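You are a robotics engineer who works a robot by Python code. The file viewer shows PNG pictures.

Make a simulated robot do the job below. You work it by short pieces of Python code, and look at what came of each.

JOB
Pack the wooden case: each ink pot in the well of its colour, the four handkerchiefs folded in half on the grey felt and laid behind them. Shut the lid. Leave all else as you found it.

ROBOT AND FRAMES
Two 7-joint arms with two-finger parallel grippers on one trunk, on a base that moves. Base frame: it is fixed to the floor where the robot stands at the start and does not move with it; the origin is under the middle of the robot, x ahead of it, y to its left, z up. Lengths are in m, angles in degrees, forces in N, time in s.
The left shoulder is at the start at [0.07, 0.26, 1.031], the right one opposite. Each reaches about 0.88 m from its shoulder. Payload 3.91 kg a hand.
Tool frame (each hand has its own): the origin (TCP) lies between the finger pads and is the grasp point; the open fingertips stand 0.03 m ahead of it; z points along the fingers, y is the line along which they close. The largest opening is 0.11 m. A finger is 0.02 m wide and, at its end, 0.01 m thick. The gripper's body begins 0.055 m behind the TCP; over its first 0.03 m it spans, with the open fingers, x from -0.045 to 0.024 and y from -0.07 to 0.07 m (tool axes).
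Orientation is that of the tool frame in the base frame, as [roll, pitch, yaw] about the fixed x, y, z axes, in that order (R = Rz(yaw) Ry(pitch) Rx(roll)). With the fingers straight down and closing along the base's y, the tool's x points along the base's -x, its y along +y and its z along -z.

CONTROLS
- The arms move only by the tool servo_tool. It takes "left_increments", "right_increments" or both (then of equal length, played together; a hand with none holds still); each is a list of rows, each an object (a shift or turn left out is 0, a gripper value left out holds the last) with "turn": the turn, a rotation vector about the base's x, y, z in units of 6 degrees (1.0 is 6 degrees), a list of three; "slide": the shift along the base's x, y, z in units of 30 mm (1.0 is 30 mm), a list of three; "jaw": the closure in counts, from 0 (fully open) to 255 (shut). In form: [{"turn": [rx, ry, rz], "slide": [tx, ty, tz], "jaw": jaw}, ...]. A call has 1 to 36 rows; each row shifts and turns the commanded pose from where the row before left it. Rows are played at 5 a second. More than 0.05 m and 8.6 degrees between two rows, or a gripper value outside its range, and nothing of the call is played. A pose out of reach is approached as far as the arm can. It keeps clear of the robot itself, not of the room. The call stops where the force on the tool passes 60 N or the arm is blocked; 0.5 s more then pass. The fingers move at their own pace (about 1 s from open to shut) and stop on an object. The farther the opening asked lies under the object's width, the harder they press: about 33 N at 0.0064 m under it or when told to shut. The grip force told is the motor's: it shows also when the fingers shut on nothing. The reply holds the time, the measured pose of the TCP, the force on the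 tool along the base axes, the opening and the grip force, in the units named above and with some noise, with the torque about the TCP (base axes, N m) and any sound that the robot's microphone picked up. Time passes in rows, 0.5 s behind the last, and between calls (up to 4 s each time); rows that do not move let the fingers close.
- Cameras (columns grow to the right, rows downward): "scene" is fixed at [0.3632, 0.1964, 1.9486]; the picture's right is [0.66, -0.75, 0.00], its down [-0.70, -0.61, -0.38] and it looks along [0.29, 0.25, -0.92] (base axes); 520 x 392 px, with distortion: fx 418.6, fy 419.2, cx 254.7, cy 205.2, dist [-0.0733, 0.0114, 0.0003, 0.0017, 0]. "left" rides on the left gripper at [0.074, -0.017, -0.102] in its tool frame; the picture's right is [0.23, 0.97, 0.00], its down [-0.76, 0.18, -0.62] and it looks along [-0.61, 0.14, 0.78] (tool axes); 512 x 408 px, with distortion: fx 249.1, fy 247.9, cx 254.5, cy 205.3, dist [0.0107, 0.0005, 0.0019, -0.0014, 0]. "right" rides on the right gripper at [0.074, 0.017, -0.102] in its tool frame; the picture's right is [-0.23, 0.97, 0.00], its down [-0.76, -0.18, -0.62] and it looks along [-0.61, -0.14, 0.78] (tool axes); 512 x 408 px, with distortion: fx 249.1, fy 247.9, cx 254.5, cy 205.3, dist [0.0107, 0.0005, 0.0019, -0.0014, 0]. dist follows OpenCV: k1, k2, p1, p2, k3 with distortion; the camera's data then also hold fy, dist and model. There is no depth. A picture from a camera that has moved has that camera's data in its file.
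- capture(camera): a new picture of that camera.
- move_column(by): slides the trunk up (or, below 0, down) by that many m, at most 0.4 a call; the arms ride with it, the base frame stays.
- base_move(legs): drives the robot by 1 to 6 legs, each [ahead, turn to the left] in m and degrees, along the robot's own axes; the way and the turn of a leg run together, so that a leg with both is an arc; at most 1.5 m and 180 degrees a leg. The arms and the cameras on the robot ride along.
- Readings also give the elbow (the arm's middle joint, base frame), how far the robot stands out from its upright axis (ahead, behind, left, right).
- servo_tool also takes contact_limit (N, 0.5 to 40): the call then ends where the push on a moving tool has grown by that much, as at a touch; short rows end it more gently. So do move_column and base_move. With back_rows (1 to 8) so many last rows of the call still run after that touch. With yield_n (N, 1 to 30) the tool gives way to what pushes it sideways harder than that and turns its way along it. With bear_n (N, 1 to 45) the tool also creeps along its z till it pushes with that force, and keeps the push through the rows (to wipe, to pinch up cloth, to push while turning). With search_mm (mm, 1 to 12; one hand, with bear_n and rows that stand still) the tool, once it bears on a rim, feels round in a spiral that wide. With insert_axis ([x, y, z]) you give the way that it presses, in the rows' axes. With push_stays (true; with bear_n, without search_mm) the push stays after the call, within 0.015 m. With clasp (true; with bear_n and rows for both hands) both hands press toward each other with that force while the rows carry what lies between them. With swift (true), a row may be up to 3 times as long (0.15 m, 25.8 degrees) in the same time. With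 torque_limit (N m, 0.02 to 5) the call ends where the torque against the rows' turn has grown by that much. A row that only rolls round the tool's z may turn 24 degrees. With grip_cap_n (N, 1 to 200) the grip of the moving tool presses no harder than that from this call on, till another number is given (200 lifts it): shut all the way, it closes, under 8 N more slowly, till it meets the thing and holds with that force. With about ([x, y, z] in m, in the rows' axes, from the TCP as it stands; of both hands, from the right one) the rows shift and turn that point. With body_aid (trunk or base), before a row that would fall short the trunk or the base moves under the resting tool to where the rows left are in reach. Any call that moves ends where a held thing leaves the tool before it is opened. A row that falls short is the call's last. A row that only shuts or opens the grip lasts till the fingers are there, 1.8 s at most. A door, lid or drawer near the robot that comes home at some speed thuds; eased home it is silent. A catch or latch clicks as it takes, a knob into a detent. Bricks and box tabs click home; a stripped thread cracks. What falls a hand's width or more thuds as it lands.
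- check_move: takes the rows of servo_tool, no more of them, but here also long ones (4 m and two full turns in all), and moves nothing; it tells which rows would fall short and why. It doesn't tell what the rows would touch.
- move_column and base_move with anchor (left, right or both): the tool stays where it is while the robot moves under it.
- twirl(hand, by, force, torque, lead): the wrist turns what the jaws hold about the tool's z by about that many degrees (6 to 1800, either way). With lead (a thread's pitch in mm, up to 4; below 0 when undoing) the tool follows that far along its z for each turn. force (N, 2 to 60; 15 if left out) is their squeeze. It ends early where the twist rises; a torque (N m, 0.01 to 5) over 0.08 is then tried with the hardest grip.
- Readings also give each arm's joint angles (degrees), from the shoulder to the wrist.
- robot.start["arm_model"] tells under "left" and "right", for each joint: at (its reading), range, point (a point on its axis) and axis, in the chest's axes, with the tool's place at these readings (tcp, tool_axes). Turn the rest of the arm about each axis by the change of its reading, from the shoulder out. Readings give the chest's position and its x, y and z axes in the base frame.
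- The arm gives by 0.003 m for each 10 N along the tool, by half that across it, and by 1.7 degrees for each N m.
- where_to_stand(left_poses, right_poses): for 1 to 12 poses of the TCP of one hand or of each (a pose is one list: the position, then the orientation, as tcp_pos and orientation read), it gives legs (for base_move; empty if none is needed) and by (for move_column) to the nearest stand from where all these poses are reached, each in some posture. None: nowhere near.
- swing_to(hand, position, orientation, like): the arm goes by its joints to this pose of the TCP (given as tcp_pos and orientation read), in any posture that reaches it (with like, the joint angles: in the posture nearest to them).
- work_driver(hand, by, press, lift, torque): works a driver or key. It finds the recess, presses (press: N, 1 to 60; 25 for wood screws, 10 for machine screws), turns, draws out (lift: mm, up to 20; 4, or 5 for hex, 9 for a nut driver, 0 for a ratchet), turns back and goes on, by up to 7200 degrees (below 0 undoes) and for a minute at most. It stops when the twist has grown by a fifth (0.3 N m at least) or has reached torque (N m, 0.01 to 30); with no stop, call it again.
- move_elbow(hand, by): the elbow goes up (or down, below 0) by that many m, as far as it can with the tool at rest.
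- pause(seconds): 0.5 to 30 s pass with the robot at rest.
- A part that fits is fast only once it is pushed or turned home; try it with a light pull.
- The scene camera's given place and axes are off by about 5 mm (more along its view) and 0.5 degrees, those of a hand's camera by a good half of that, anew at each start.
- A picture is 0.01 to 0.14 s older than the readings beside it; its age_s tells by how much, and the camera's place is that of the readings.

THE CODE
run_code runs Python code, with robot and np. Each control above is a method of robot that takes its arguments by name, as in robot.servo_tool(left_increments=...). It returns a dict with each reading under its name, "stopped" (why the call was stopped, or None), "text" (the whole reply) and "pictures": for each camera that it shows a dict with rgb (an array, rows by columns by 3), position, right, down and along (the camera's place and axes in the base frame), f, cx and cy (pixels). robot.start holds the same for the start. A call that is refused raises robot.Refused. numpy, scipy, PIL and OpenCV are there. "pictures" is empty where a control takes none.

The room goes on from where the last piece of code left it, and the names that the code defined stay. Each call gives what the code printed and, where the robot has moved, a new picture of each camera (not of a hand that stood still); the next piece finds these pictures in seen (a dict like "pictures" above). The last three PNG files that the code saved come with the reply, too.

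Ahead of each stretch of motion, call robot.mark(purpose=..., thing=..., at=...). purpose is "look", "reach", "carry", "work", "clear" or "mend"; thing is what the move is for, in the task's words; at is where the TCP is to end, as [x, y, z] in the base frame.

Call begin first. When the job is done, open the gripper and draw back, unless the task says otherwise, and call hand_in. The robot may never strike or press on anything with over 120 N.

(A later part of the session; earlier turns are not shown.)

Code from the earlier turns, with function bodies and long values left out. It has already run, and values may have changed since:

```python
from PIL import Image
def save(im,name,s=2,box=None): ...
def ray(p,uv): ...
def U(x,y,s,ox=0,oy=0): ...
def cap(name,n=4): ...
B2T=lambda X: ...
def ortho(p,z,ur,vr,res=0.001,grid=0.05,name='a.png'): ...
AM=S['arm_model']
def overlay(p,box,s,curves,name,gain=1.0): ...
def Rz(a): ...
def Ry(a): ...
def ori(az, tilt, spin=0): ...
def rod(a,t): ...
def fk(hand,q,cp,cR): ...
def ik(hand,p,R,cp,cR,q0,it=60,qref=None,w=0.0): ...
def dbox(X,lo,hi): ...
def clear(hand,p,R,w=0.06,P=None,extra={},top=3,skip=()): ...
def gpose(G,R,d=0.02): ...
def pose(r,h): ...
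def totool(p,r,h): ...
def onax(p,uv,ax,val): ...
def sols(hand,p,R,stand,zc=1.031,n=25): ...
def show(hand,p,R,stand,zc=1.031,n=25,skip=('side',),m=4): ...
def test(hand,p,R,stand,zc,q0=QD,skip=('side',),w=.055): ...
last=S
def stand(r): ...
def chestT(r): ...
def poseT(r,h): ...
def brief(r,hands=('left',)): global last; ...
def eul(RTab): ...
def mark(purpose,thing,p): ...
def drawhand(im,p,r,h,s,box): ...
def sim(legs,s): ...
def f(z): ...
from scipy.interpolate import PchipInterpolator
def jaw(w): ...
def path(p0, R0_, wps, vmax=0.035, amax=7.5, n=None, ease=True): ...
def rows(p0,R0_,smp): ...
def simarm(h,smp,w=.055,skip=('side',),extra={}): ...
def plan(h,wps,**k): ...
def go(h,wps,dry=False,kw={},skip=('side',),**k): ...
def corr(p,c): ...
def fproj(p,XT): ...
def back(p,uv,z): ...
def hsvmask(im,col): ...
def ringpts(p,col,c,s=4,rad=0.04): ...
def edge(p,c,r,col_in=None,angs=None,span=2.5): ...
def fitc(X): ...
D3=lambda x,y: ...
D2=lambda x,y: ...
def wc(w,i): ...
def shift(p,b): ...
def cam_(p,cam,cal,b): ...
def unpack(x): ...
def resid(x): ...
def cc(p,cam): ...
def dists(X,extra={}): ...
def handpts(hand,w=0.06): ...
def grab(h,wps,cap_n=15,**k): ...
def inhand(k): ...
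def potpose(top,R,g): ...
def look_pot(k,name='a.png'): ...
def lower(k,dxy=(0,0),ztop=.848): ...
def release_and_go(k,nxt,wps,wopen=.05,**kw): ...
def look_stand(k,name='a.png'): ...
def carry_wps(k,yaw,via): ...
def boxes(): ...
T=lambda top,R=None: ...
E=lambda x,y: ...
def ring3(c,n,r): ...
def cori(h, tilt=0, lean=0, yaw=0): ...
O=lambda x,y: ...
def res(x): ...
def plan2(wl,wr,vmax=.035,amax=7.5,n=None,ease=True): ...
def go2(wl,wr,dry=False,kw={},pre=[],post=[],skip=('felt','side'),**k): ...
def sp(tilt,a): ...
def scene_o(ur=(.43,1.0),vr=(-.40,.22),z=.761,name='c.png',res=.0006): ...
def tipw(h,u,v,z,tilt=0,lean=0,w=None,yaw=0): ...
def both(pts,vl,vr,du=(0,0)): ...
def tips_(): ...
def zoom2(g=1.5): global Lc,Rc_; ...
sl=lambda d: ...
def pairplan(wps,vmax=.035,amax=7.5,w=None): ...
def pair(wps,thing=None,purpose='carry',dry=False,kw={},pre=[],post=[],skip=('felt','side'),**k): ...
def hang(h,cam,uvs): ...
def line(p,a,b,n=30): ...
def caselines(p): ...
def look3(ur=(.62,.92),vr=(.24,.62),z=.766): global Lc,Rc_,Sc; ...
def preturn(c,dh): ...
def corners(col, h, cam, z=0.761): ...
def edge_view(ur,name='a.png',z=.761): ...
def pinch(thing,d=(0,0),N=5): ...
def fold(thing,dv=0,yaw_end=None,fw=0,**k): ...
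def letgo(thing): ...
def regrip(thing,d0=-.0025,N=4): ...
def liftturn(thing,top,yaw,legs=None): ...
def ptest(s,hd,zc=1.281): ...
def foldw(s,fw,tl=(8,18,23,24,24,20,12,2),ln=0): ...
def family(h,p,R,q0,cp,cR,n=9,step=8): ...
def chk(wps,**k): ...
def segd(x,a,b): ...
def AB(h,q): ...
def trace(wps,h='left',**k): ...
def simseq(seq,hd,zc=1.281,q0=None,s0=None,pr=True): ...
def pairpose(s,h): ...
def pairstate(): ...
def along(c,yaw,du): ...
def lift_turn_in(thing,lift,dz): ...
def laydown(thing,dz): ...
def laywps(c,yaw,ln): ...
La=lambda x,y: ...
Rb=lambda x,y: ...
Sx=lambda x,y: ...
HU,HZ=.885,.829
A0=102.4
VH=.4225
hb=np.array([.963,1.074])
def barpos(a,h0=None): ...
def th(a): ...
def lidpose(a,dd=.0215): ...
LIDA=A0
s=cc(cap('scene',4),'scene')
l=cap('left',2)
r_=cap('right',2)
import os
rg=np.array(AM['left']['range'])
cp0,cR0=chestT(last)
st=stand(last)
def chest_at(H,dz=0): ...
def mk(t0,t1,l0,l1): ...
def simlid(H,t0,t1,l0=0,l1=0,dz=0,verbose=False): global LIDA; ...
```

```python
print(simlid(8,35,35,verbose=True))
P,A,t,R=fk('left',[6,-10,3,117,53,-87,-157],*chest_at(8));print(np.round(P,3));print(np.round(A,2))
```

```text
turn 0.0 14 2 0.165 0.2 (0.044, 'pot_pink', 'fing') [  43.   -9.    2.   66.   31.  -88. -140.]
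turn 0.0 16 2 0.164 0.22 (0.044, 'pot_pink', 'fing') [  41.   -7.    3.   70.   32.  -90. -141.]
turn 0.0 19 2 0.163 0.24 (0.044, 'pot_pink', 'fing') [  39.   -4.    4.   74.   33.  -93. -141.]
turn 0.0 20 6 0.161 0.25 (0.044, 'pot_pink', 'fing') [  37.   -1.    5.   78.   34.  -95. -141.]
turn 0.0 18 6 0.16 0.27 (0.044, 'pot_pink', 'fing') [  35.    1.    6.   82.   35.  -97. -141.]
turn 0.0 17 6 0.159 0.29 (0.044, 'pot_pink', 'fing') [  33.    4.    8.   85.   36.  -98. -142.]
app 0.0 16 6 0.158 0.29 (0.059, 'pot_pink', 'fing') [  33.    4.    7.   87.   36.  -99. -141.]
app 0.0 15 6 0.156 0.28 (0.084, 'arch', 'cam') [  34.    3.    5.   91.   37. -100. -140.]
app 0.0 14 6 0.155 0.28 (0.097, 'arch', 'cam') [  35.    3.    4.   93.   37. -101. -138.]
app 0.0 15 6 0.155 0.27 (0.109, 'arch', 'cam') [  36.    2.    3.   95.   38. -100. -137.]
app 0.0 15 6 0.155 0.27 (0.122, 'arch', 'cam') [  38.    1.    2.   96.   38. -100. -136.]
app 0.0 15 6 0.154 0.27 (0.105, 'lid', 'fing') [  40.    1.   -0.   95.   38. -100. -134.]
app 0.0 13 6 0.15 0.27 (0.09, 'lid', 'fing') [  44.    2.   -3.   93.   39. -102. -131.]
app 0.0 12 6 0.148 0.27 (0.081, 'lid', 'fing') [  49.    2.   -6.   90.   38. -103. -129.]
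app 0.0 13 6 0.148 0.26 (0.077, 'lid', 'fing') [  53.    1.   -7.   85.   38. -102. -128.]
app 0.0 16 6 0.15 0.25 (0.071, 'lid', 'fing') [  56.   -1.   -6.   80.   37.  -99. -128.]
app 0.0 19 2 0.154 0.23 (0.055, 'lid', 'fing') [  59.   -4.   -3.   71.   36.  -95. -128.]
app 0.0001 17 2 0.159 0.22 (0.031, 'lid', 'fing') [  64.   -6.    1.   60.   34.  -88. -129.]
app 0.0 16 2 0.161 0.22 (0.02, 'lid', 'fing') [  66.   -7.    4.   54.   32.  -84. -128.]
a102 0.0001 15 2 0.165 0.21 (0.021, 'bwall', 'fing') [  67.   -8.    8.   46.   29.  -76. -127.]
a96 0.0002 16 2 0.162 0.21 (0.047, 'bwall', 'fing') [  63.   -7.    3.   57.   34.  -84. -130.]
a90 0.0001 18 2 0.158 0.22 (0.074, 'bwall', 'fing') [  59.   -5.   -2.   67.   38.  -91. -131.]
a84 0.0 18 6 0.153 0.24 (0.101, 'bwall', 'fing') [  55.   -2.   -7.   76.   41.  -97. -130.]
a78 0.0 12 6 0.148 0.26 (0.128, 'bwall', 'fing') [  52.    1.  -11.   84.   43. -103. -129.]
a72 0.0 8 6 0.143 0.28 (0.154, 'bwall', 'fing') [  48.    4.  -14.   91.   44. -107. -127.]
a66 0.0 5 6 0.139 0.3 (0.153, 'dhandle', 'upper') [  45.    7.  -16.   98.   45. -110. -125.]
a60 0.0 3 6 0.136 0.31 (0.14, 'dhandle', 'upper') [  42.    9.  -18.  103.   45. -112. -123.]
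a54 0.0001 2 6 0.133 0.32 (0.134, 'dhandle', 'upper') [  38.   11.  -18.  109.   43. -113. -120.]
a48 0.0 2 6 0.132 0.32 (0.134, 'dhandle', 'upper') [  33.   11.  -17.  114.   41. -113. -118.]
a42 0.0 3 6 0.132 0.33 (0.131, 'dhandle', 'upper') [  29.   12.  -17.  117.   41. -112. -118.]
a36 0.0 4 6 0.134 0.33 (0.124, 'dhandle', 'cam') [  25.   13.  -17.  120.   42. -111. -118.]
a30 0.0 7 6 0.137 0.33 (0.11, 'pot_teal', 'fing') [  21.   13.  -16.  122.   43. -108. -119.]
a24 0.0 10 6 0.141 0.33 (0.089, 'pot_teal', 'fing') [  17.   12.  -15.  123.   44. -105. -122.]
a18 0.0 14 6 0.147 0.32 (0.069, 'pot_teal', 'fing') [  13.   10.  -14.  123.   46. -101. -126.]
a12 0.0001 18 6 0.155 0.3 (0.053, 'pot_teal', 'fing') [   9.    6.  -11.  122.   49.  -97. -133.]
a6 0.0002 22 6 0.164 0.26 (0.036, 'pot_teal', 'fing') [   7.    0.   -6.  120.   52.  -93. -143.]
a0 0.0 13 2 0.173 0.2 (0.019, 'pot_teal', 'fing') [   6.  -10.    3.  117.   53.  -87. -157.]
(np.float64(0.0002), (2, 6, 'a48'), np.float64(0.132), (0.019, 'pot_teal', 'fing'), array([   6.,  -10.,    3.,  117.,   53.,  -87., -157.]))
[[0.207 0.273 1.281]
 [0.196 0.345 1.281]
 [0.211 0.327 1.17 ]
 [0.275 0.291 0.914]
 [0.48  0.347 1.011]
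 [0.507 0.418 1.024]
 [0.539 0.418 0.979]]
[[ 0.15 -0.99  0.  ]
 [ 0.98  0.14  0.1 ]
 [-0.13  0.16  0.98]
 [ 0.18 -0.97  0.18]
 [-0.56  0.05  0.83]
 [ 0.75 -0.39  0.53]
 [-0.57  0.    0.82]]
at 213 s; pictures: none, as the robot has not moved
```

```python
def mk2(prof):
    aa=[p[0] for p in prof][::-1];tt=[p[1] for p in prof][::-1];f=PchipInterpolator(aa,tt)
    def lp(a,dd=.0215):
        R=cori('left',float(f(np.clip(a,0,A0))));return barpos(a)-dd*R[:,2],R
    return lp
def simlid2(H,prof,ta,dz=0,verbose=False):
    global LIDA
    lp=mk2(prof)
    q=np.array(last['left_joint angles']);p0,R0_=poseT(last,'left');out=[];
    def rec(tag,p,R,cp,cR,a,w=.02):
        nonlocal q
        global LIDA
        q0=q;q,e=ik('left',p,R,cp,cR,q);P=fk('left',q,cp,cR)[0]
        LIDA=a
        c=clear('left',p,R,w,P,skip=('side','lid') if tag!='app' else ('side',),top=1)[0]
        m=np.minimum(q-rg[:,0],rg[:,1]-q);ab=AB('left',q)
        out.append((tag,e,m.min(),int(m.argmin())+1,ab[0],ab[2][1],c,np.round(q),np.abs(q-q0).max()))
    for h in np.linspace(st[2],H,6): rec('turn',p0,R0_,*chest_at(h),A0)
    cp,cR=chest_at(H,dz)
    pg,Rg=lp(A0)
    for p,R,w in path(p0,R0_,[((.79,.475,1.04),cori('left',ta)),((.87,.43,1.135),cori('left',(ta+prof[0][1])/2)),(pg-.03*Rg[:,2],Rg)]): rec('app',p,R,cp,cR,A0)
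    for a in np.linspace(A0,0,18): rec('a%.0f'%a,*lp(a),cp,cR,a)
    LIDA=A0
    if verbose:
        for o in out: print(o[0],round(o[1],4),round(o[2]),o[3],o[4],o[5],o[6],o[7])
    return round(float(max(o[1] for o in out)),4),min((round(o[2]),o[3],o[0]) for o in out),float(min(o[4] for o in out)),min(o[5] for o in out),min(o[6] for o in out),'step',round(max(o[8] for o in out)),out[-1][7]
for H in (8,3,-2):
  for prof in ([(A0,30),(60,65),(0,70)],[(A0,30),(75,60),(50,75),(0,80)],[(A0,30),(55,45),(0,30)],[(A0,30),(55,42),(20,36),(0,27)]):
    for ta in (35,55):
        print(H,prof,ta,simlid2(H,prof,ta))
```

```text
8 [(102.4, 30), (60, 65), (0, 70)] 35 (0.0002, (2, 2, 'a0'), 0.125, 0.14, (0.019, 'cF', 'fing'), 'step', 52, array([ -3., -21.,  44., 112., -53., -33., -94.]))
8 [(102.4, 30), (60, 65), (0, 70)] 55 (0.0002, (2, 2, 'a0'), 0.125, 0.13, (0.019, 'cF', 'fing'), 'step', 57, array([ -3., -21.,  44., 112., -53., -33., -94.]))
8 [(102.4, 30), (75, 60), (50, 75), (0, 80)] 35 (0.0002, (2, 2, 'a12'), 0.143, 0.14, (0.015, 'cF', 'fing'), 'step', 39, array([ -4., -20.,  45., 105., -53., -18., -99.]))
8 [(102.4, 30), (75, 60), (50, 75), (0, 80)] 55 (0.0002, (2, 2, 'a12'), 0.143, 0.14, (0.015, 'cF', 'fing'), 'step', 39, array([ -4., -20.,  45., 105., -53., -18., -99.]))
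8 [(102.4, 30), (55, 45), (0, 30)] 35 (0.0001, (9, 6, 'app'), 0.143, 0.2, (0.018, 'pot_teal', 'fing'), 'step', 18, array([   7.,    2.,   -7.,  116.,   51.,  -94., -140.]))
8 [(102.4, 30), (55, 45), (0, 30)] 55 (0.0002, (5, 2, 'app'), 0.147, 0.16, (0.018, 'pot_teal', 'fing'), 'step', 19, array([   8.,    5.,  -12.,  115.,   61.,  -94., -145.]))
8 [(102.4, 30), (55, 42), (20, 36), (0, 27)] 35 (0.0001, (9, 6, 'a36'), 0.141, 0.2, (0.018, 'pot_teal', 'fing'), 'step', 18, array([   8.,    6.,  -12.,  115.,   51.,  -97., -135.]))
8 [(102.4, 30), (55, 42), (20, 36), (0, 27)] 55 (0.0002, (5, 2, 'app'), 0.142, 0.16, (0.018, 'pot_teal', 'fing'), 'step', 18, array([  10.,    9.,  -17.,  114.,   61.,  -98., -139.]))
3 [(102.4, 30), (60, 65), (0, 70)] 35 (0.1222, (2, 2, 'a0'), 0.139, 0.13, (0.019, 'cF', 'fing'), 'step', 24, array([   5.,  -21.,   14.,  132.,   55.,  -81., -170.]))
3 [(102.4, 30), (60, 65), (0, 70)] 55 (0.1222, (2, 2, 'a0'), 0.152, 0.13, (0.019, 'cF', 'fing'), 'step', 19, array([   5.,  -21.,   14.,  132.,   55.,  -81., -170.]))
3 [(102.4, 30), (75, 60), (50, 75), (0, 80)] 35 (0.0002, (2, 2, 'a0'), 0.134, 0.14, (0.015, 'cF', 'fing'), 'step', 73, array([ -5., -21.,  52., 108., -56., -16., -96.]))
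3 [(102.4, 30), (75, 60), (50, 75), (0, 80)] 55 (0.0002, (2, 2, 'a0'), 0.134, 0.14, (0.015, 'cF', 'fing'), 'step', 73, array([ -5., -21.,  52., 108., -56., -16., -96.]))
3 [(102.4, 30), (55, 45), (0, 30)] 35 (0.0001, (5, 6, 'app'), 0.139, 0.2, (0.018, 'pot_teal', 'fing'), 'step', 15, array([   3.,    3.,   -2.,  120.,   51.,  -95., -140.]))
3 [(102.4, 30), (55, 45), (0, 30)] 55 (0.0002, (10, 2, 'app'), 0.143, 0.19, (0.018, 'pot_teal', 'fing'), 'step', 15, array([   4.,    6.,   -6.,  119.,   59.,  -95., -143.]))
3 [(102.4, 30), (55, 42), (20, 36), (0, 27)] 35 (0.0001, (5, 6, 'app'), 0.138, 0.2, (0.018, 'pot_teal', 'fing'), 'step', 14, array([   4.,    8.,   -6.,  119.,   50.,  -98., -134.]))
3 [(102.4, 30), (55, 42), (20, 36), (0, 27)] 55 (0.0002, (6, 6, 'a48'), 0.138, 0.19, (0.018, 'pot_teal', 'fing'), 'step', 15, array([   5.,   11.,  -11.,  118.,   58.,  -99., -137.]))
-2 [(102.4, 30), (60, 65), (0, 70)] 35 (0.1232, (2, 2, 'a0'), 0.134, 0.13, (0.019, 'cF', 'fing'), 'step', 17, array([   5.,  -21.,   21.,  135.,   55.,  -83., -170.]))
-2 [(102.4, 30), (60, 65), (0, 70)] 55 (0.1232, (2, 2, 'a0'), 0.147, 0.13, (0.019, 'cF', 'fing'), 'step', 16, array([   5.,  -21.,   21.,  135.,   55.,  -83., -170.]))
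-2 [(102.4, 30), (75, 60), (50, 75), (0, 80)] 35 (0.1571, (2, 2, 'a36'), 0.134, 0.14, (0.015, 'cF', 'fing'), 'step', 29, array([  -1.,   -3.,   -2.,  142.,   82.,  -80., -170.]))
-2 [(102.4, 30), (75, 60), (50, 75), (0, 80)] 55 (0.1571, (2, 2, 'a36'), 0.147, 0.14, (0.015, 'cF', 'fing'), 'step', 29, array([  -1.,   -3.,   -2.,  142.,   82.,  -80., -170.]))
-2 [(102.4, 30), (55, 45), (0, 30)] 35 (0.0002, (2, 6, 'app'), 0.134, 0.2, (0.018, 'pot_teal', 'fing'), 'step', 13, array([   0.,    2.,    6.,  123.,   47.,  -95., -141.]))
-2 [(102.4, 30), (55, 45), (0, 30)] 55 (0.0002, (8, 6, 'a48'), 0.14, 0.2, (0.018, 'pot_teal', 'fing'), 'step', 14, array([   0.,    7.,    0.,  123.,   58.,  -96., -143.]))
-2 [(102.4, 30), (55, 42), (20, 36), (0, 27)] 35 (0.0002, (2, 6, 'app'), 0.134, 0.2, (0.018, 'pot_teal', 'fing'), 'step', 12, array([   0.,    6.,    3.,  122.,   45.,  -98., -133.]))
-2 [(102.4, 30), (55, 42), (20, 36), (0, 27)] 55 (0.0002, (4, 6, 'a54'), 0.135, 0.2, (0.018, 'pot_teal', 'fing'), 'step', 14, array([   1.,   11.,   -3.,  122.,   56.,  -99., -136.]))
at 213 s; pictures: none, as the robot has not moved
```

```python
prof=[(A0,28),(55,45),(0,32)]
for H in (10,7,5): print(H,simlid2(H,prof,42))
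qR=last['right_joint angles']
for H in (22.5,17,12,7):
    cp,cR=chest_at(H);P,A,t,R=fk('right',qR,cp,cR)
    print(H,np.round(t,3),clear('right',t,R,.03,P,skip=('side',)),np.round(P[3:],2).tolist())
print(boxes())
```

```text
10 (0.0001, (13, 6, 'a42'), 0.148, 0.2, (0.019, 'pot_teal', 'fing'), 'step', 24, array([   8.,   -2.,   -8.,  114.,   57.,  -91., -149.]))
7 (0.0002, (11, 6, 'app'), 0.145, 0.2, (0.019, 'pot_teal', 'fing'), 'step', 19, array([   6.,   -1.,   -4.,  117.,   54.,  -92., -147.]))
5 (0.0001, (10, 6, 'app'), 0.144, 0.2, (0.019, 'pot_teal', 'fing'), 'step', 17, array([   5.,   -0.,   -2.,  119.,   55.,  -92., -147.]))
22.5 [0.743 0.31  0.917] [(0.042, 'pot_purple', 'fing'), (0.055, 'cR', 'fing'), (0.057, 'cF', 'fing')] [[0.63, 0.09, 1.24], [0.66, 0.31, 1.17], [0.67, 0.31, 1.09], [0.69, 0.31, 1.04]]
17 [0.762 0.254 0.917] [(0.053, 'cR', 'fing'), (0.067, 'cF', 'fing'), (0.069, 'pot_purple', 'fing')] [[0.63, 0.04, 1.24], [0.68, 0.26, 1.17], [0.69, 0.26, 1.09], [0.71, 0.26, 1.04]]
12 [0.775 0.201 0.917] [(0.077, 'rail', 'body'), (0.081, 'cR', 'fing'), (0.098, 'cF', 'fing')] [[0.63, 0.0, 1.24], [0.7, 0.21, 1.17], [0.71, 0.21, 1.09], [0.73, 0.21, 1.04]]
7 [0.784 0.147 0.917] [(0.062, 'rail', 'body'), (0.122, 'felt', 'fing'), (0.126, 'cR', 'fing')] [[0.62, -0.04, 1.24], [0.71, 0.17, 1.17], [0.72, 0.16, 1.09], [0.74, 0.16, 1.04]]
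{'lwall': ([-2, 0.711, 0], [2, 2, 3]), 'arch': ([0.6, 0.7, 0], [0.66, 2, 3]), 'dhandle': ([0.39, 0.64, 0.99], [0.56, 2, 1.06]), 'bwall': ([1.005, -3, 0], [2, 2, 3]), 'felt': ([0.45, -0.39, 0.7], [0.995, 0.207, 0.758]), 'side': ([0.623, 0.2, 0.7], [0.995, 0.7, 0.758]), 'cF': ([0.648, 0.275, 0.758], [0.712, 0.573, 0.826]), 'cL': ([0.648, 0.567, 0.758], [0.885, 0.573, 0.828]), 'cR': ([0.648, 0.275, 0.758], [0.885, 0.281, 0.828]), 'cB': ([0.878, 0.275, 0.758], [0.885, 0.573, 0.828]), 'rail': ([0.878, -0.5, 1.01], [1.03, 0.18, 1.155]), 'pot_yellow': ([np.float64(0.6668731176992096), np.float64(0.44148919518987956), 0.82], [np.float64(0.7008731176992097), np.float64(0.4754891951898796), 0.85]), 'pot_teal': ([np.float64(0.6665710889219353), np.float64(0.371463850403536), 0.82], [np.float64(0.7005710889219353), np.float64(0.40546385040353605), 0.85]), 'pot_pink': ([np.float64(0.667175146476484), np.float64(0.5115145399762231), 0.82], [np.float64(0.701175146476484), np.float64(0.5455145399762231), 0.85]), 'pot_purple': ([np.float64(0.6662690601446609), np.float64(0.3014385056171925), 0.82], [np.float64(0.700269060144661), np.float64(0.3354385056171925), 0.85])}
at 213 s; pictures: none, as the robot has not moved
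```

```python
mark('reach','lid of the wooden case',poseT(last,'left')[0])
r=robot.base_move(legs=[[0,-16]],anchor='left');brief(r,('left','right'))
```

```text
stopped: None | t 216.3 stand [0.1656 0.0767 7.3   ] zc 1.2812 | sound []
  left p [0.7364 0.5393 0.9149] zax [ 0.378  0.002 -0.926] F [ 0.1 -0.3  0.4] w 0.03 g 0.1 q [31.6, 4.0, 11.5, 87.1, 30.8, -99.0, -138.5] elb [0.42 0.4  0.98]
  right p [0.7832 0.1471 0.9159] zax [ 0.357 -0.095 -0.929] F [ 0.5 -0.1  0.1] w 0.0297 g 0.0 q [84.9, -8.9, -108.8, 58.4, -72.4, -16.8, 91.4] elb [ 0.62 -0.04  1.24]
at 216 s; pictures: scene, right, left
```

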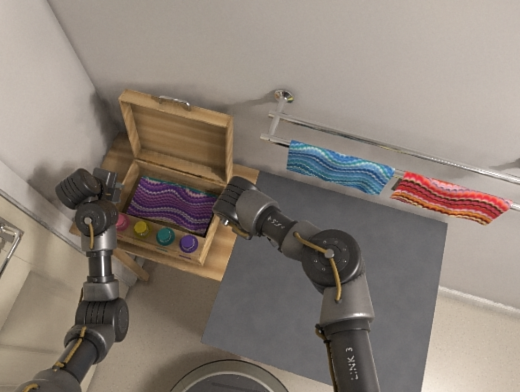

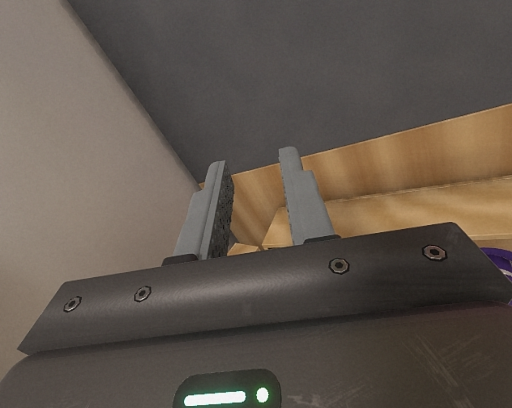

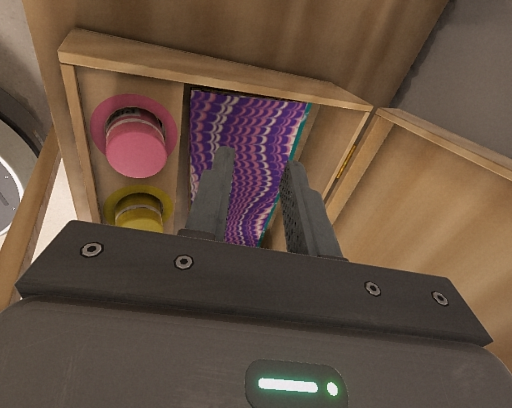

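```python
cp0,cR0=chestT(last);st=stand(last)
s=cc(cap('scene',4),'scene');ortho(s,.80,(.60,.95),(.22,.62),.0004,name='c.png')
def test(prof,ta=42):
    lp=mk2(prof);p0,R0_=poseT(last,'left');pg,Rg=lp(A0)
    smp=path(p0,R0_,[((.79,.475,1.04),cori('left',ta)),((.87,.43,1.135),cori('left',(ta+prof[0][1])/2)),(pg-.03*Rg[:,2],Rg)])
    smp=smp+[(*lp(a),None) for a in np.linspace(A0,0,34-len(smp))]
    pe,Re=lp(0);smp+=[(pe-.04*Re[:,2],Re,None),(pe-.1*Re[:,2],Re,None)]
    return len(smp),robot.check_move(left_increments=rows(p0,R0_,smp))['text'][:400]
for prof in ([(A0,28),(55,45),(0,32)],[(A0,28),(55,45),(0,36)],[(A0,28),(55,48),(0,40)],[(A0,28),(55,50),(0,45)],[(A0,28),(60,65),(0,70)]):
    print(prof,test(prof))
```

```text
[(102.4, 28), (55, 45), (0, 32)] (36, 'every row is in reach')
[(102.4, 28), (55, 45), (0, 36)] (36, 'every row is in reach')
[(102.4, 28), (55, 48), (0, 40)] (36, "left hand would fall short: row 32, 33, 34 (row 32: the arm would meet the robot's body; short by 0.01 m and 1.0 degrees; another posture of the arm reaches the last pose; with body_aid the robot looks for a place from which the rows are in reach)")
[(102.4, 28), (55, 50), (0, 45)] (36, "left hand would fall short: row 31, 32, 33, 34, 35 (row 31: the arm would meet the robot's body; short by 0.023 m and 1.0 degrees; another posture of the arm reaches the last pose; with body_aid the robot looks for a place from which the rows are in reach)")
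[(102.4, 28), (60, 65), (0, 70)] (36, 'every row is in reach')
at 216 s; pictures: scene, c.png
```

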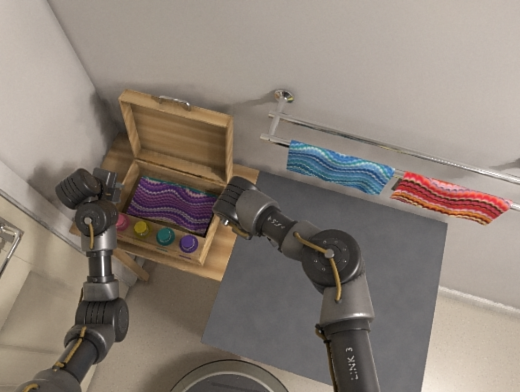

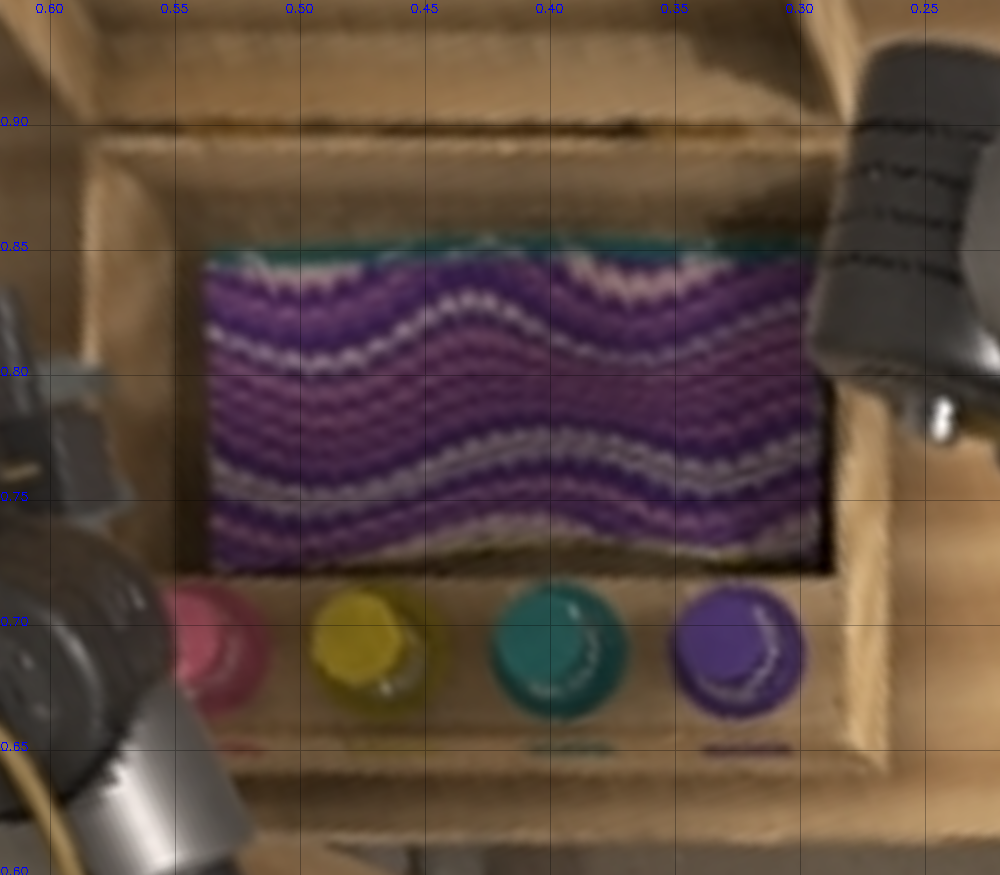

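```python
prof=[(A0,28),(55,45),(0,33)];lp=mk2(prof);pg,Rg=lp(A0);LIDA=A0
pre=pg-.035*Rg[:,2]
mark('reach','handle of the lid',pre)
r=go('left',[((.79,.475,1.04),cori('left',42),.018),((.875,.43,1.135),cori('left',35),.018),(pre,Rg,.018)])
if r is not None:
    l=cc(cap('left',3),'left')
    vs=np.linspace(.385,.46,16);bar=np.array([[hb[0],v,hb[1]] for v in vs])
    a=np.radians(A0);e1=np.array([-np.cos(a),0,np.sin(a)]);e2=np.array([np.sin(a),0,np.cos(a)]);H0=np.array([HU,0,HZ])
    ed=[H0+.2355*e1+d*e2+[0,v,0] for d in (0,.045) for v in np.linspace(.40,.572,30)]+[H0+.2355*e1+d*e2+[0,.572,0] for d in np.linspace(0,.045,10)]
    overlay(l,(106,0,406,260),3.5,[fproj(l,bar),fproj(l,np.array(ed))],'a.png')
    save(l['rgb'],'b.png',3.5,(106,0,406,260))
```

```text
13 rows; ((0.028, 'lid', 'fing'), np.float64(0.0002), array([  71.,   -4.,    1.,   46.,   27.,  -89., -122.])) every row is in reach
stopped: None | t 219.3 stand [0.1655 0.0767 7.3   ] zc 1.2809 | sound []
  left p [0.9363 0.4233 1.1245] zax [ 0.471 -0.005 -0.882] F [ 0.2 -0.1  0.5] w 0.0178 g 0.0 q [70.8, -4.3, 1.8, 45.9, 27.0, -88.7, -121.8] elb [0.57 0.36 1.19]
at 219 s; pictures: scene, left, a.png, b.png
```

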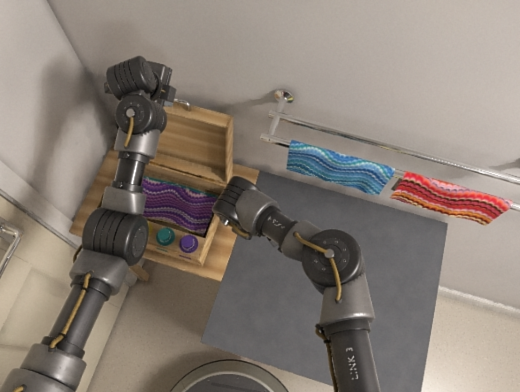

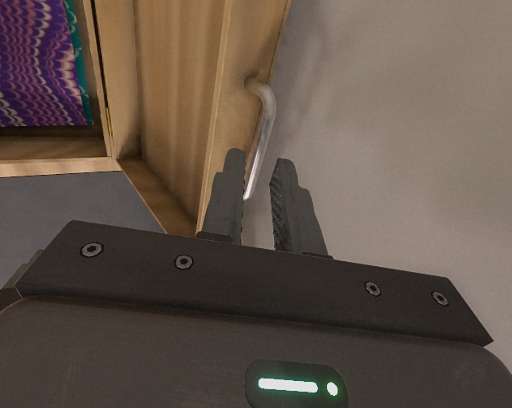

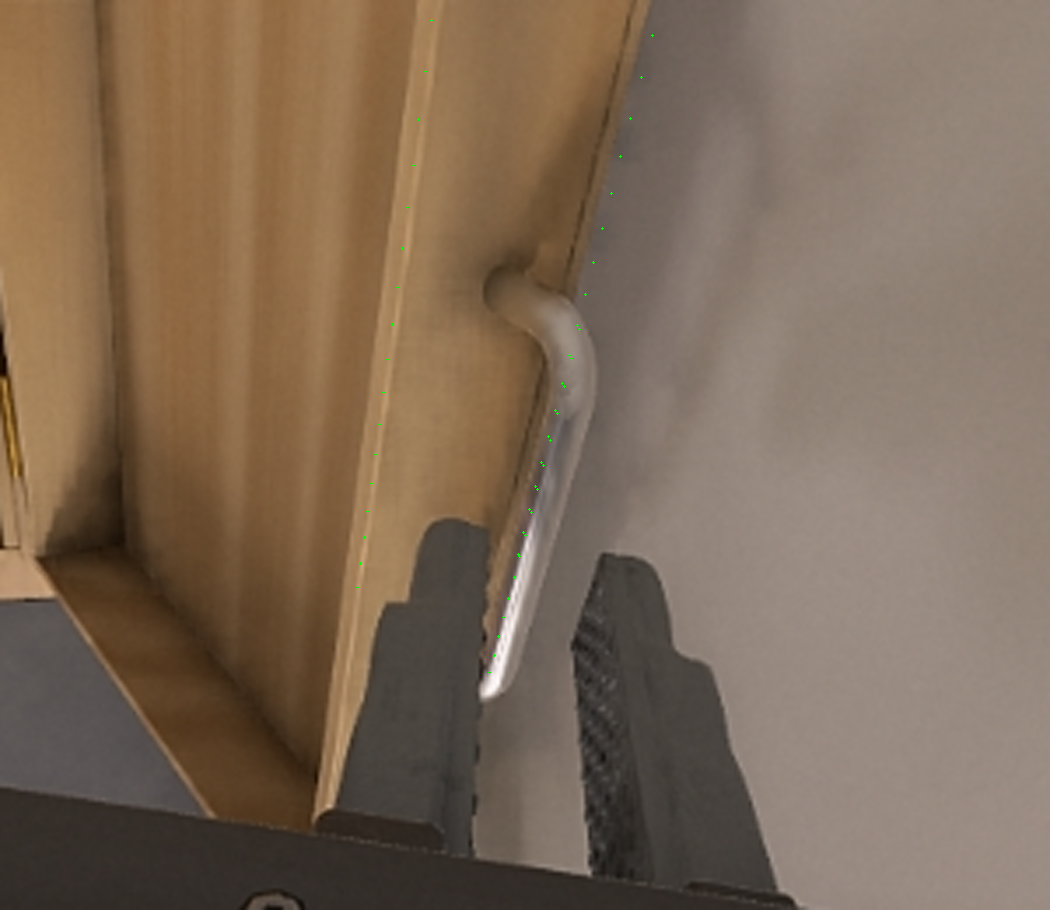

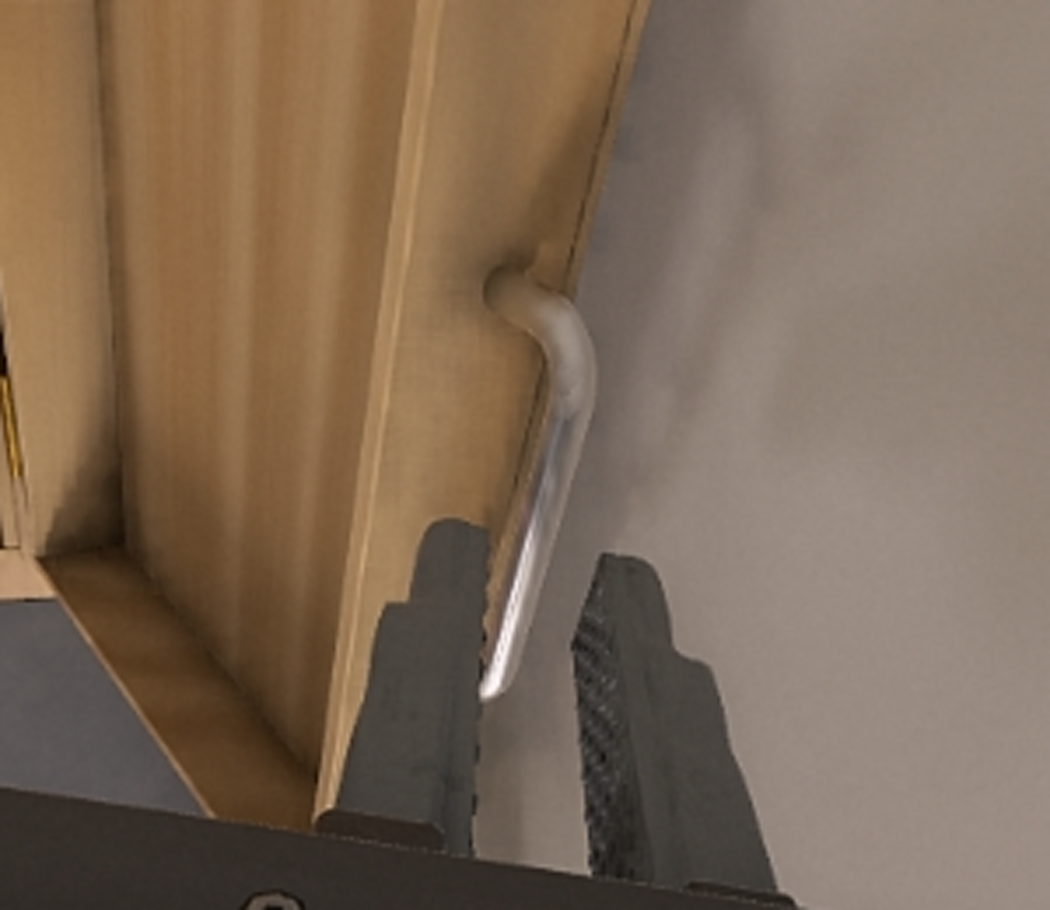

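```python
def rayT(p,uv):
    o,d=ray(p,uv);return B2T(o),B2T(d)
px=lambda x,y:U(x,y,3.5,106,0)
def lidc(X): Y=X-H0;return np.round([Y@e1,Y[1],Y@e2],4)
def onplane(p,uv,n,c):
    o,d=rayT(p,uv);t=(c-(o-H0)@n)/(d@n);return o+t*d
print('front edge on e2=0',[lidc(onplane(l,px(*q),e2,0)).tolist() for q in ((441,0),(404,250),(372,500),(333,800))])
for L in (.2355,):
    print('back edge',[lidc(onplane(l,px(*q),e1,L)).tolist() for q in ((650,0),(604,180),(578,285))])
    foot=onplane(l,px(507,291),e1,L);print('foot',lidc(foot))
f2=lidc(foot)[2]
# bar centre line from brightness edges
pts=[(568,420),(555,460),(541,510),(527,560),(513,610),(499,660)]
for dd in (f2-.002,f2,f2+.002):
    print(round(dd,4),[lidc(onplane(l,px(*q),e2,dd)).tolist() for q in pts[::2]])
print('old',lidc(np.array([hb[0],VH,hb[1]])))
p0,R0_=poseT(last,'left')
X=onplane(l,px(527,560),e2,f2);print(X,'tool',np.round((X-p0)@R0_,4))
# fingertip check
tips=np.array([p0+R0_@[x,y,.03] for x in (.01,-.01) for y in (-.019,-.009,.009,.019)])
barn=np.array([[X[0],v,X[2]] for v in vs])
overlay(l,(186,110,326,250),7,[fproj(l,tips),fproj(l,barn)],'a.png')
```

```text
front edge on e2=0 [[0.2372, 0.4974, -0.0], [0.2362, 0.4652, 0.0], [0.2366, 0.4207, -0.0], [0.2374, 0.338, -0.0]]
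back edge [[0.2355, 0.505, 0.0425], [0.2355, 0.479, 0.0423], [0.2355, 0.461, 0.0425]]
foot [0.2355 0.4594 0.0245]
0.0225 [[0.2601, 0.4456, 0.0225], [0.2595, 0.4274, 0.0225], [0.2592, 0.4041, 0.0225]]
0.0245 [[0.2583, 0.4447, 0.0245], [0.2577, 0.4262, 0.0245], [0.2573, 0.4025, 0.0245]]
0.0265 [[0.2565, 0.4438, 0.0265], [0.2558, 0.425, 0.0265], [0.2555, 0.4009, 0.0265]]
old [0.256  0.4225 0.0236]
[0.9642 0.4149 1.0752] tool [-0.0081  0.0014  0.0567]
at 219 s; pictures: a.png
```

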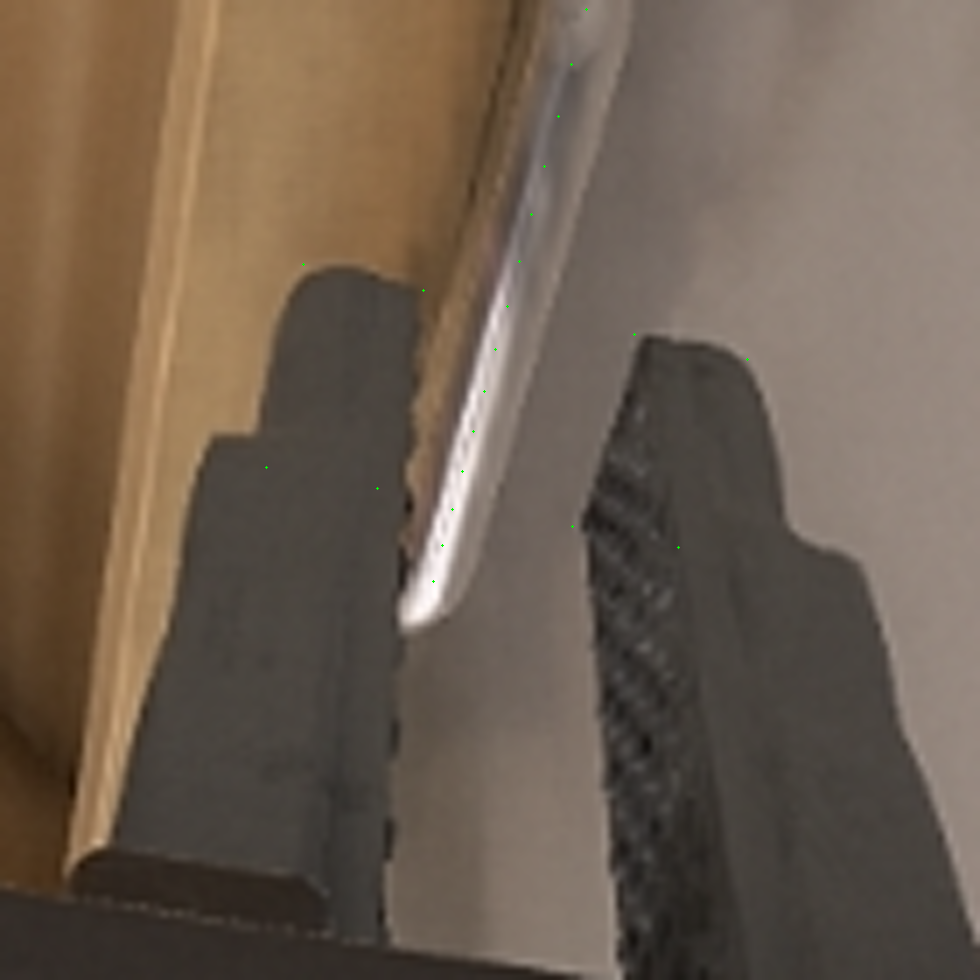

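```python
hb=np.array([.9642,1.0752]);DD=.021
pg,Rg=lp(A0,DD)
mark('reach','handle of the lid',pg)
p0,R0_=poseT(last,'left')
rw=rows(p0,R0_,path(p0,R0_,[(pg,Rg)],n=4))
r=robot.servo_tool(left_increments=rw,contact_limit=4);brief(r)
if r['stopped'] is None:
    r=robot.servo_tool(left_increments=[{'jaw':255}],grip_cap_n=12);brief(r)
l=cc(cap('left',2),'left');save(l['rgb'],'a.png',3.5,(106,0,406,260))
```

```text
stopped: stopped in row 4 (left hand): the force on the tool changed by as much as was asked; the commanded pose now lies on the row's line, as far along as the tool got | t 221.6 stand [0.1655 0.0767 7.3   ] zc 1.2809 | sound []
  left p [0.9544 0.4225 1.0936] zax [ 0.469  0.002 -0.883] F [0.2 0.1 0.6] w 0.0178 g 0.1 q [72.9, -4.9, 5.4, 35.6, 22.5, -79.6, -119.3] elb [0.57 0.36 1.2 ]
at 222 s; pictures: scene, left, a.png
```

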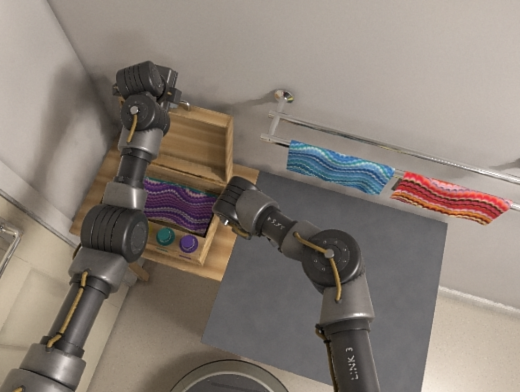

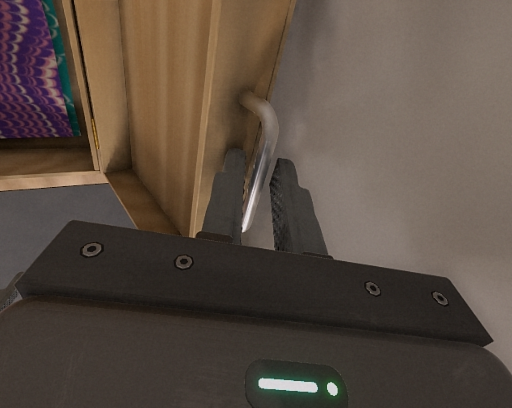

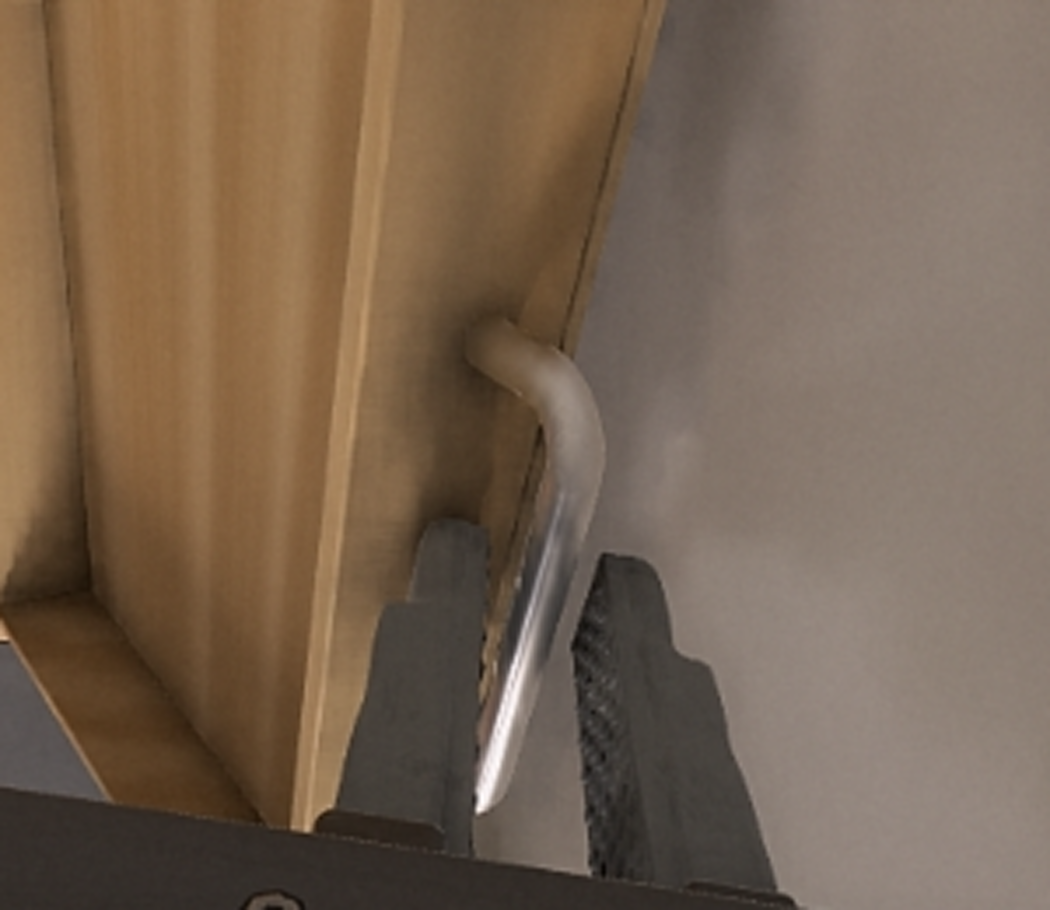

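```python
p0,R0_=poseT(last,'left')
for q in ((566,500),(547,580),(524,670),(503,760)):
    X=onplane(l,px(*q),e2,.0245);print(lidc(X),np.round((X-p0)@R0_,4))
print('foot',lidc(onplane(l,px(492,343),e1,.2365)),[lidc(onplane(l,px(*q),e2,0)).tolist() for q in ((404,0),(350,400),(312,800))])
r=robot.servo_tool(left_increments=[{'jaw':255}],grip_cap_n=12);brief(r)
l=cc(cap('left',2),'left');save(l['rgb'],'a.png',3.5,(106,0,406,260))
```

```text
[0.2576 0.4442 0.0245] [0.0217 0.     0.0208]
[0.2583 0.4306 0.0245] [0.008  0.0005 0.0202]
[0.2588 0.4129 0.0245] [-0.0096  0.0009  0.0198]
[0.2599 0.3927 0.0245] [-0.0298  0.0017  0.0189]
foot [0.2365 0.4596 0.0229] [[0.2376, 0.4961, 0.0], [0.2352, 0.4514, 0.0], [0.2368, 0.3729, 0.0]]
stopped: None | t 223.0 stand [0.1655 0.0767 7.3   ] zc 1.2808 | sound []
  left p [0.9538 0.4223 1.0933] zax [ 0.466  0.001 -0.885] F [-1.7 -0.9  0.4] w 0.0076 g 23.6 q [72.8, -4.8, 5.3, 35.8, 22.4, -79.9, -119.4] elb [0.57 0.36 1.2 ]
at 223 s; pictures: scene, left, a.png
```

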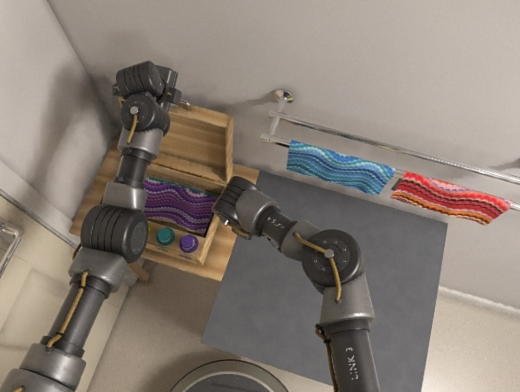

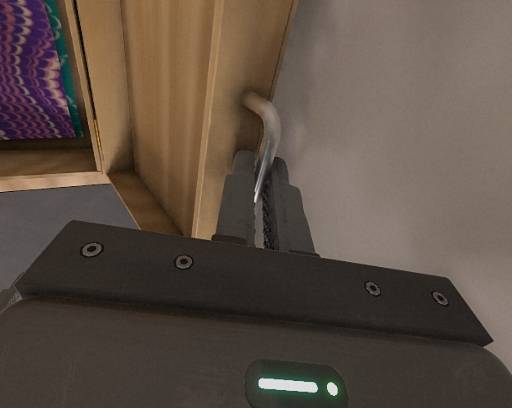

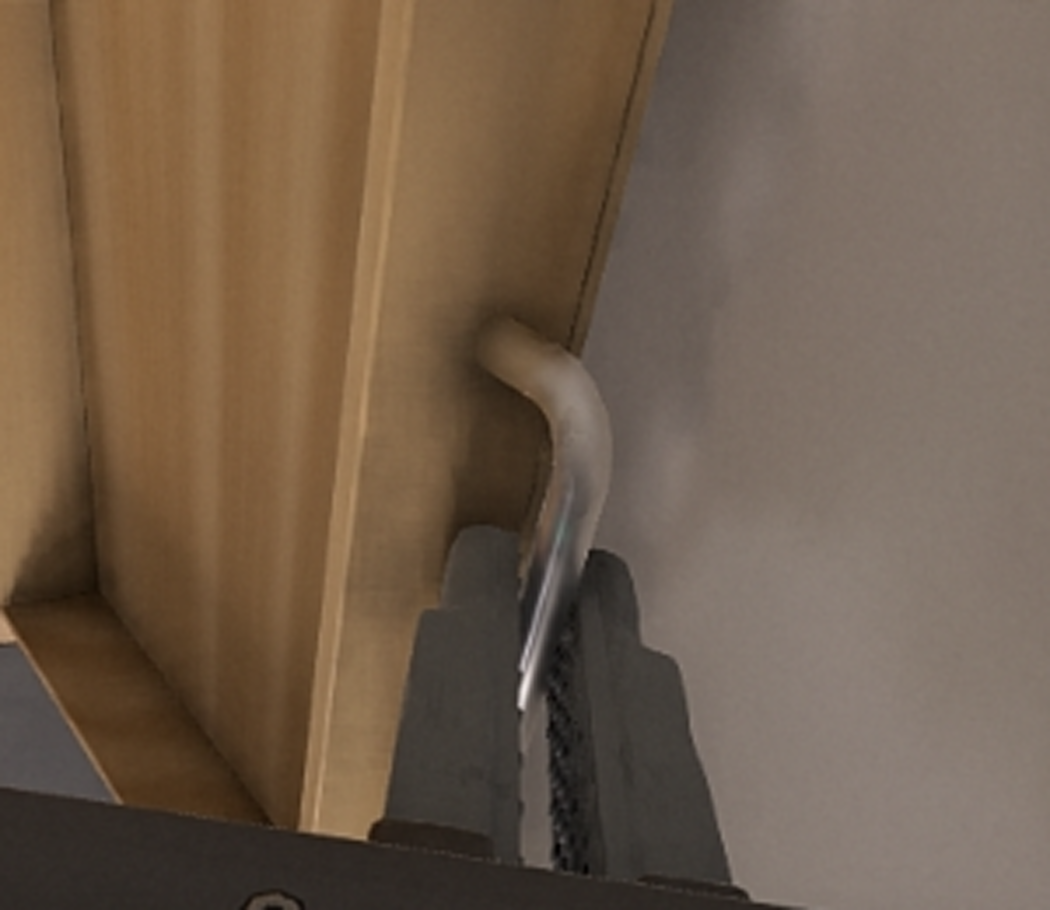

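```python
def arc(a0,a1,n,off=np.zeros(3),off0=None,ease=(.6,.5),dry=False,kw={}):
    p0,R0_=poseT(last,'left');wt=np.ones(n);wt[0]=ease[0];wt[-1]=ease[1];t=np.cumsum(wt)/wt.sum()
    d0=p0-lp(a0,DD)[0]
    smp=[(lp(a0+(a1-a0)*x,DD)[0]+d0*(1-x)+off*x,lp(a0+(a1-a0)*x,DD)[1],None) for x in t]
    rw=rows(p0,R0_,smp);c=robot.check_move(left_increments=rw)['text'];print(c,np.round(d0,4))
    if dry or 'every row is in reach' not in c: return None
    r=robot.servo_tool(left_increments=rw,**kw);brief(r);return r
def lidforce(a):
    a=np.radians(a);F=B2T(last['left_contact_force']);return np.round([F@[-np.cos(a),0,np.sin(a)],F[1],F@[np.sin(a),0,np.cos(a)]],1)
mark('work','lid of the wooden case',lp(0,DD)[0])
r=arc(A0,66,9);print('radial, v, tangential',lidforce(66))
l=cc(cap('left',2),'left');save(l['rgb'],'a.png',3.5,(106,0,406,260))
```

```text
every row is in reach [-0.0005 -0.0002 -0.0004]
stopped: None | t 225.3 stand [0.1656 0.0767 7.3   ] zc 1.2814 | sound []
  left p [0.7892 0.4225 1.0889] zax [ 0.695  0.005 -0.719] F [ 1.5  0.7 -4.1] w 0.0076 g 23.4 q [38.5, 2.3, -7.2, 105.2, 35.9, -100.9, -123.3] elb [0.46 0.39 1.  ]
radial, v, tangential [-4.4  0.7 -0.3]
at 225 s; pictures: scene, left, a.png
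```

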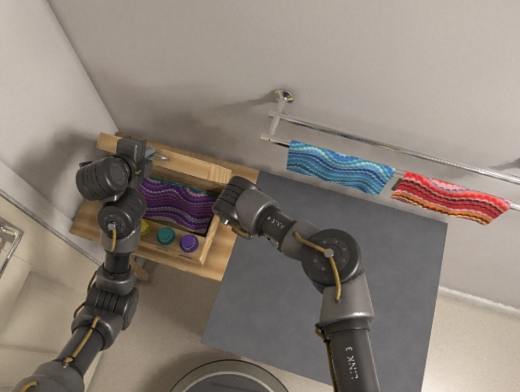

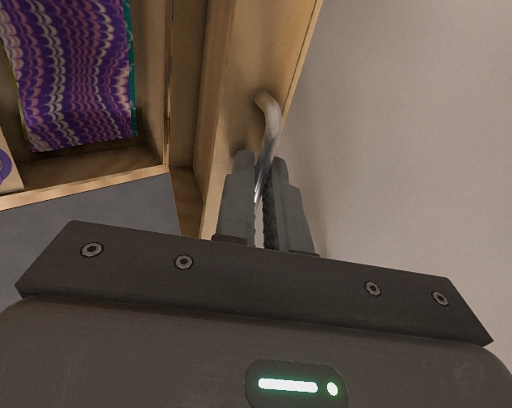

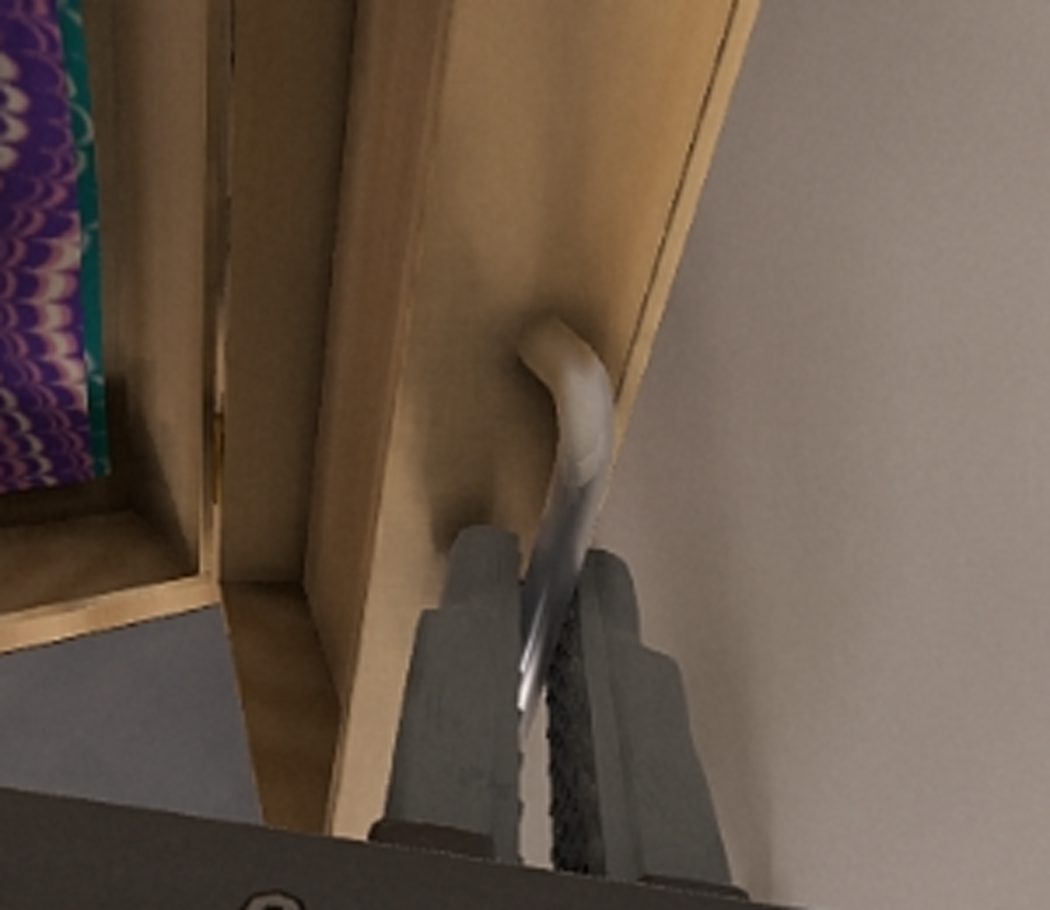

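```python
def rad(a):
    a=np.radians(a+5);return np.array([-np.cos(a),0,np.sin(a)])
r=arc(66,14,12,off=-.0022*rad(14));print('radial, v, tangential',lidforce(14))
l=cc(cap('left',2),'left');save(l['rgb'],'a.png',2)
```

```text
every row is in reach [ 0.0011  0.     -0.0004]
stopped: None | t 228.1 stand [0.1656 0.0767 7.3   ] zc 1.2806 | sound []
  left p [0.6283 0.4229 0.9312] zax [ 0.633 -0.003 -0.774] F [-0.9  1.9  0.4] w 0.0076 g 23.5 q [7.2, -2.2, -0.6, 124.8, 41.4, -93.9, -137.2] elb [0.28 0.34 0.91]
radial, v, tangential [1.  1.9 0.2]
at 228 s; pictures: scene, left, a.png
```

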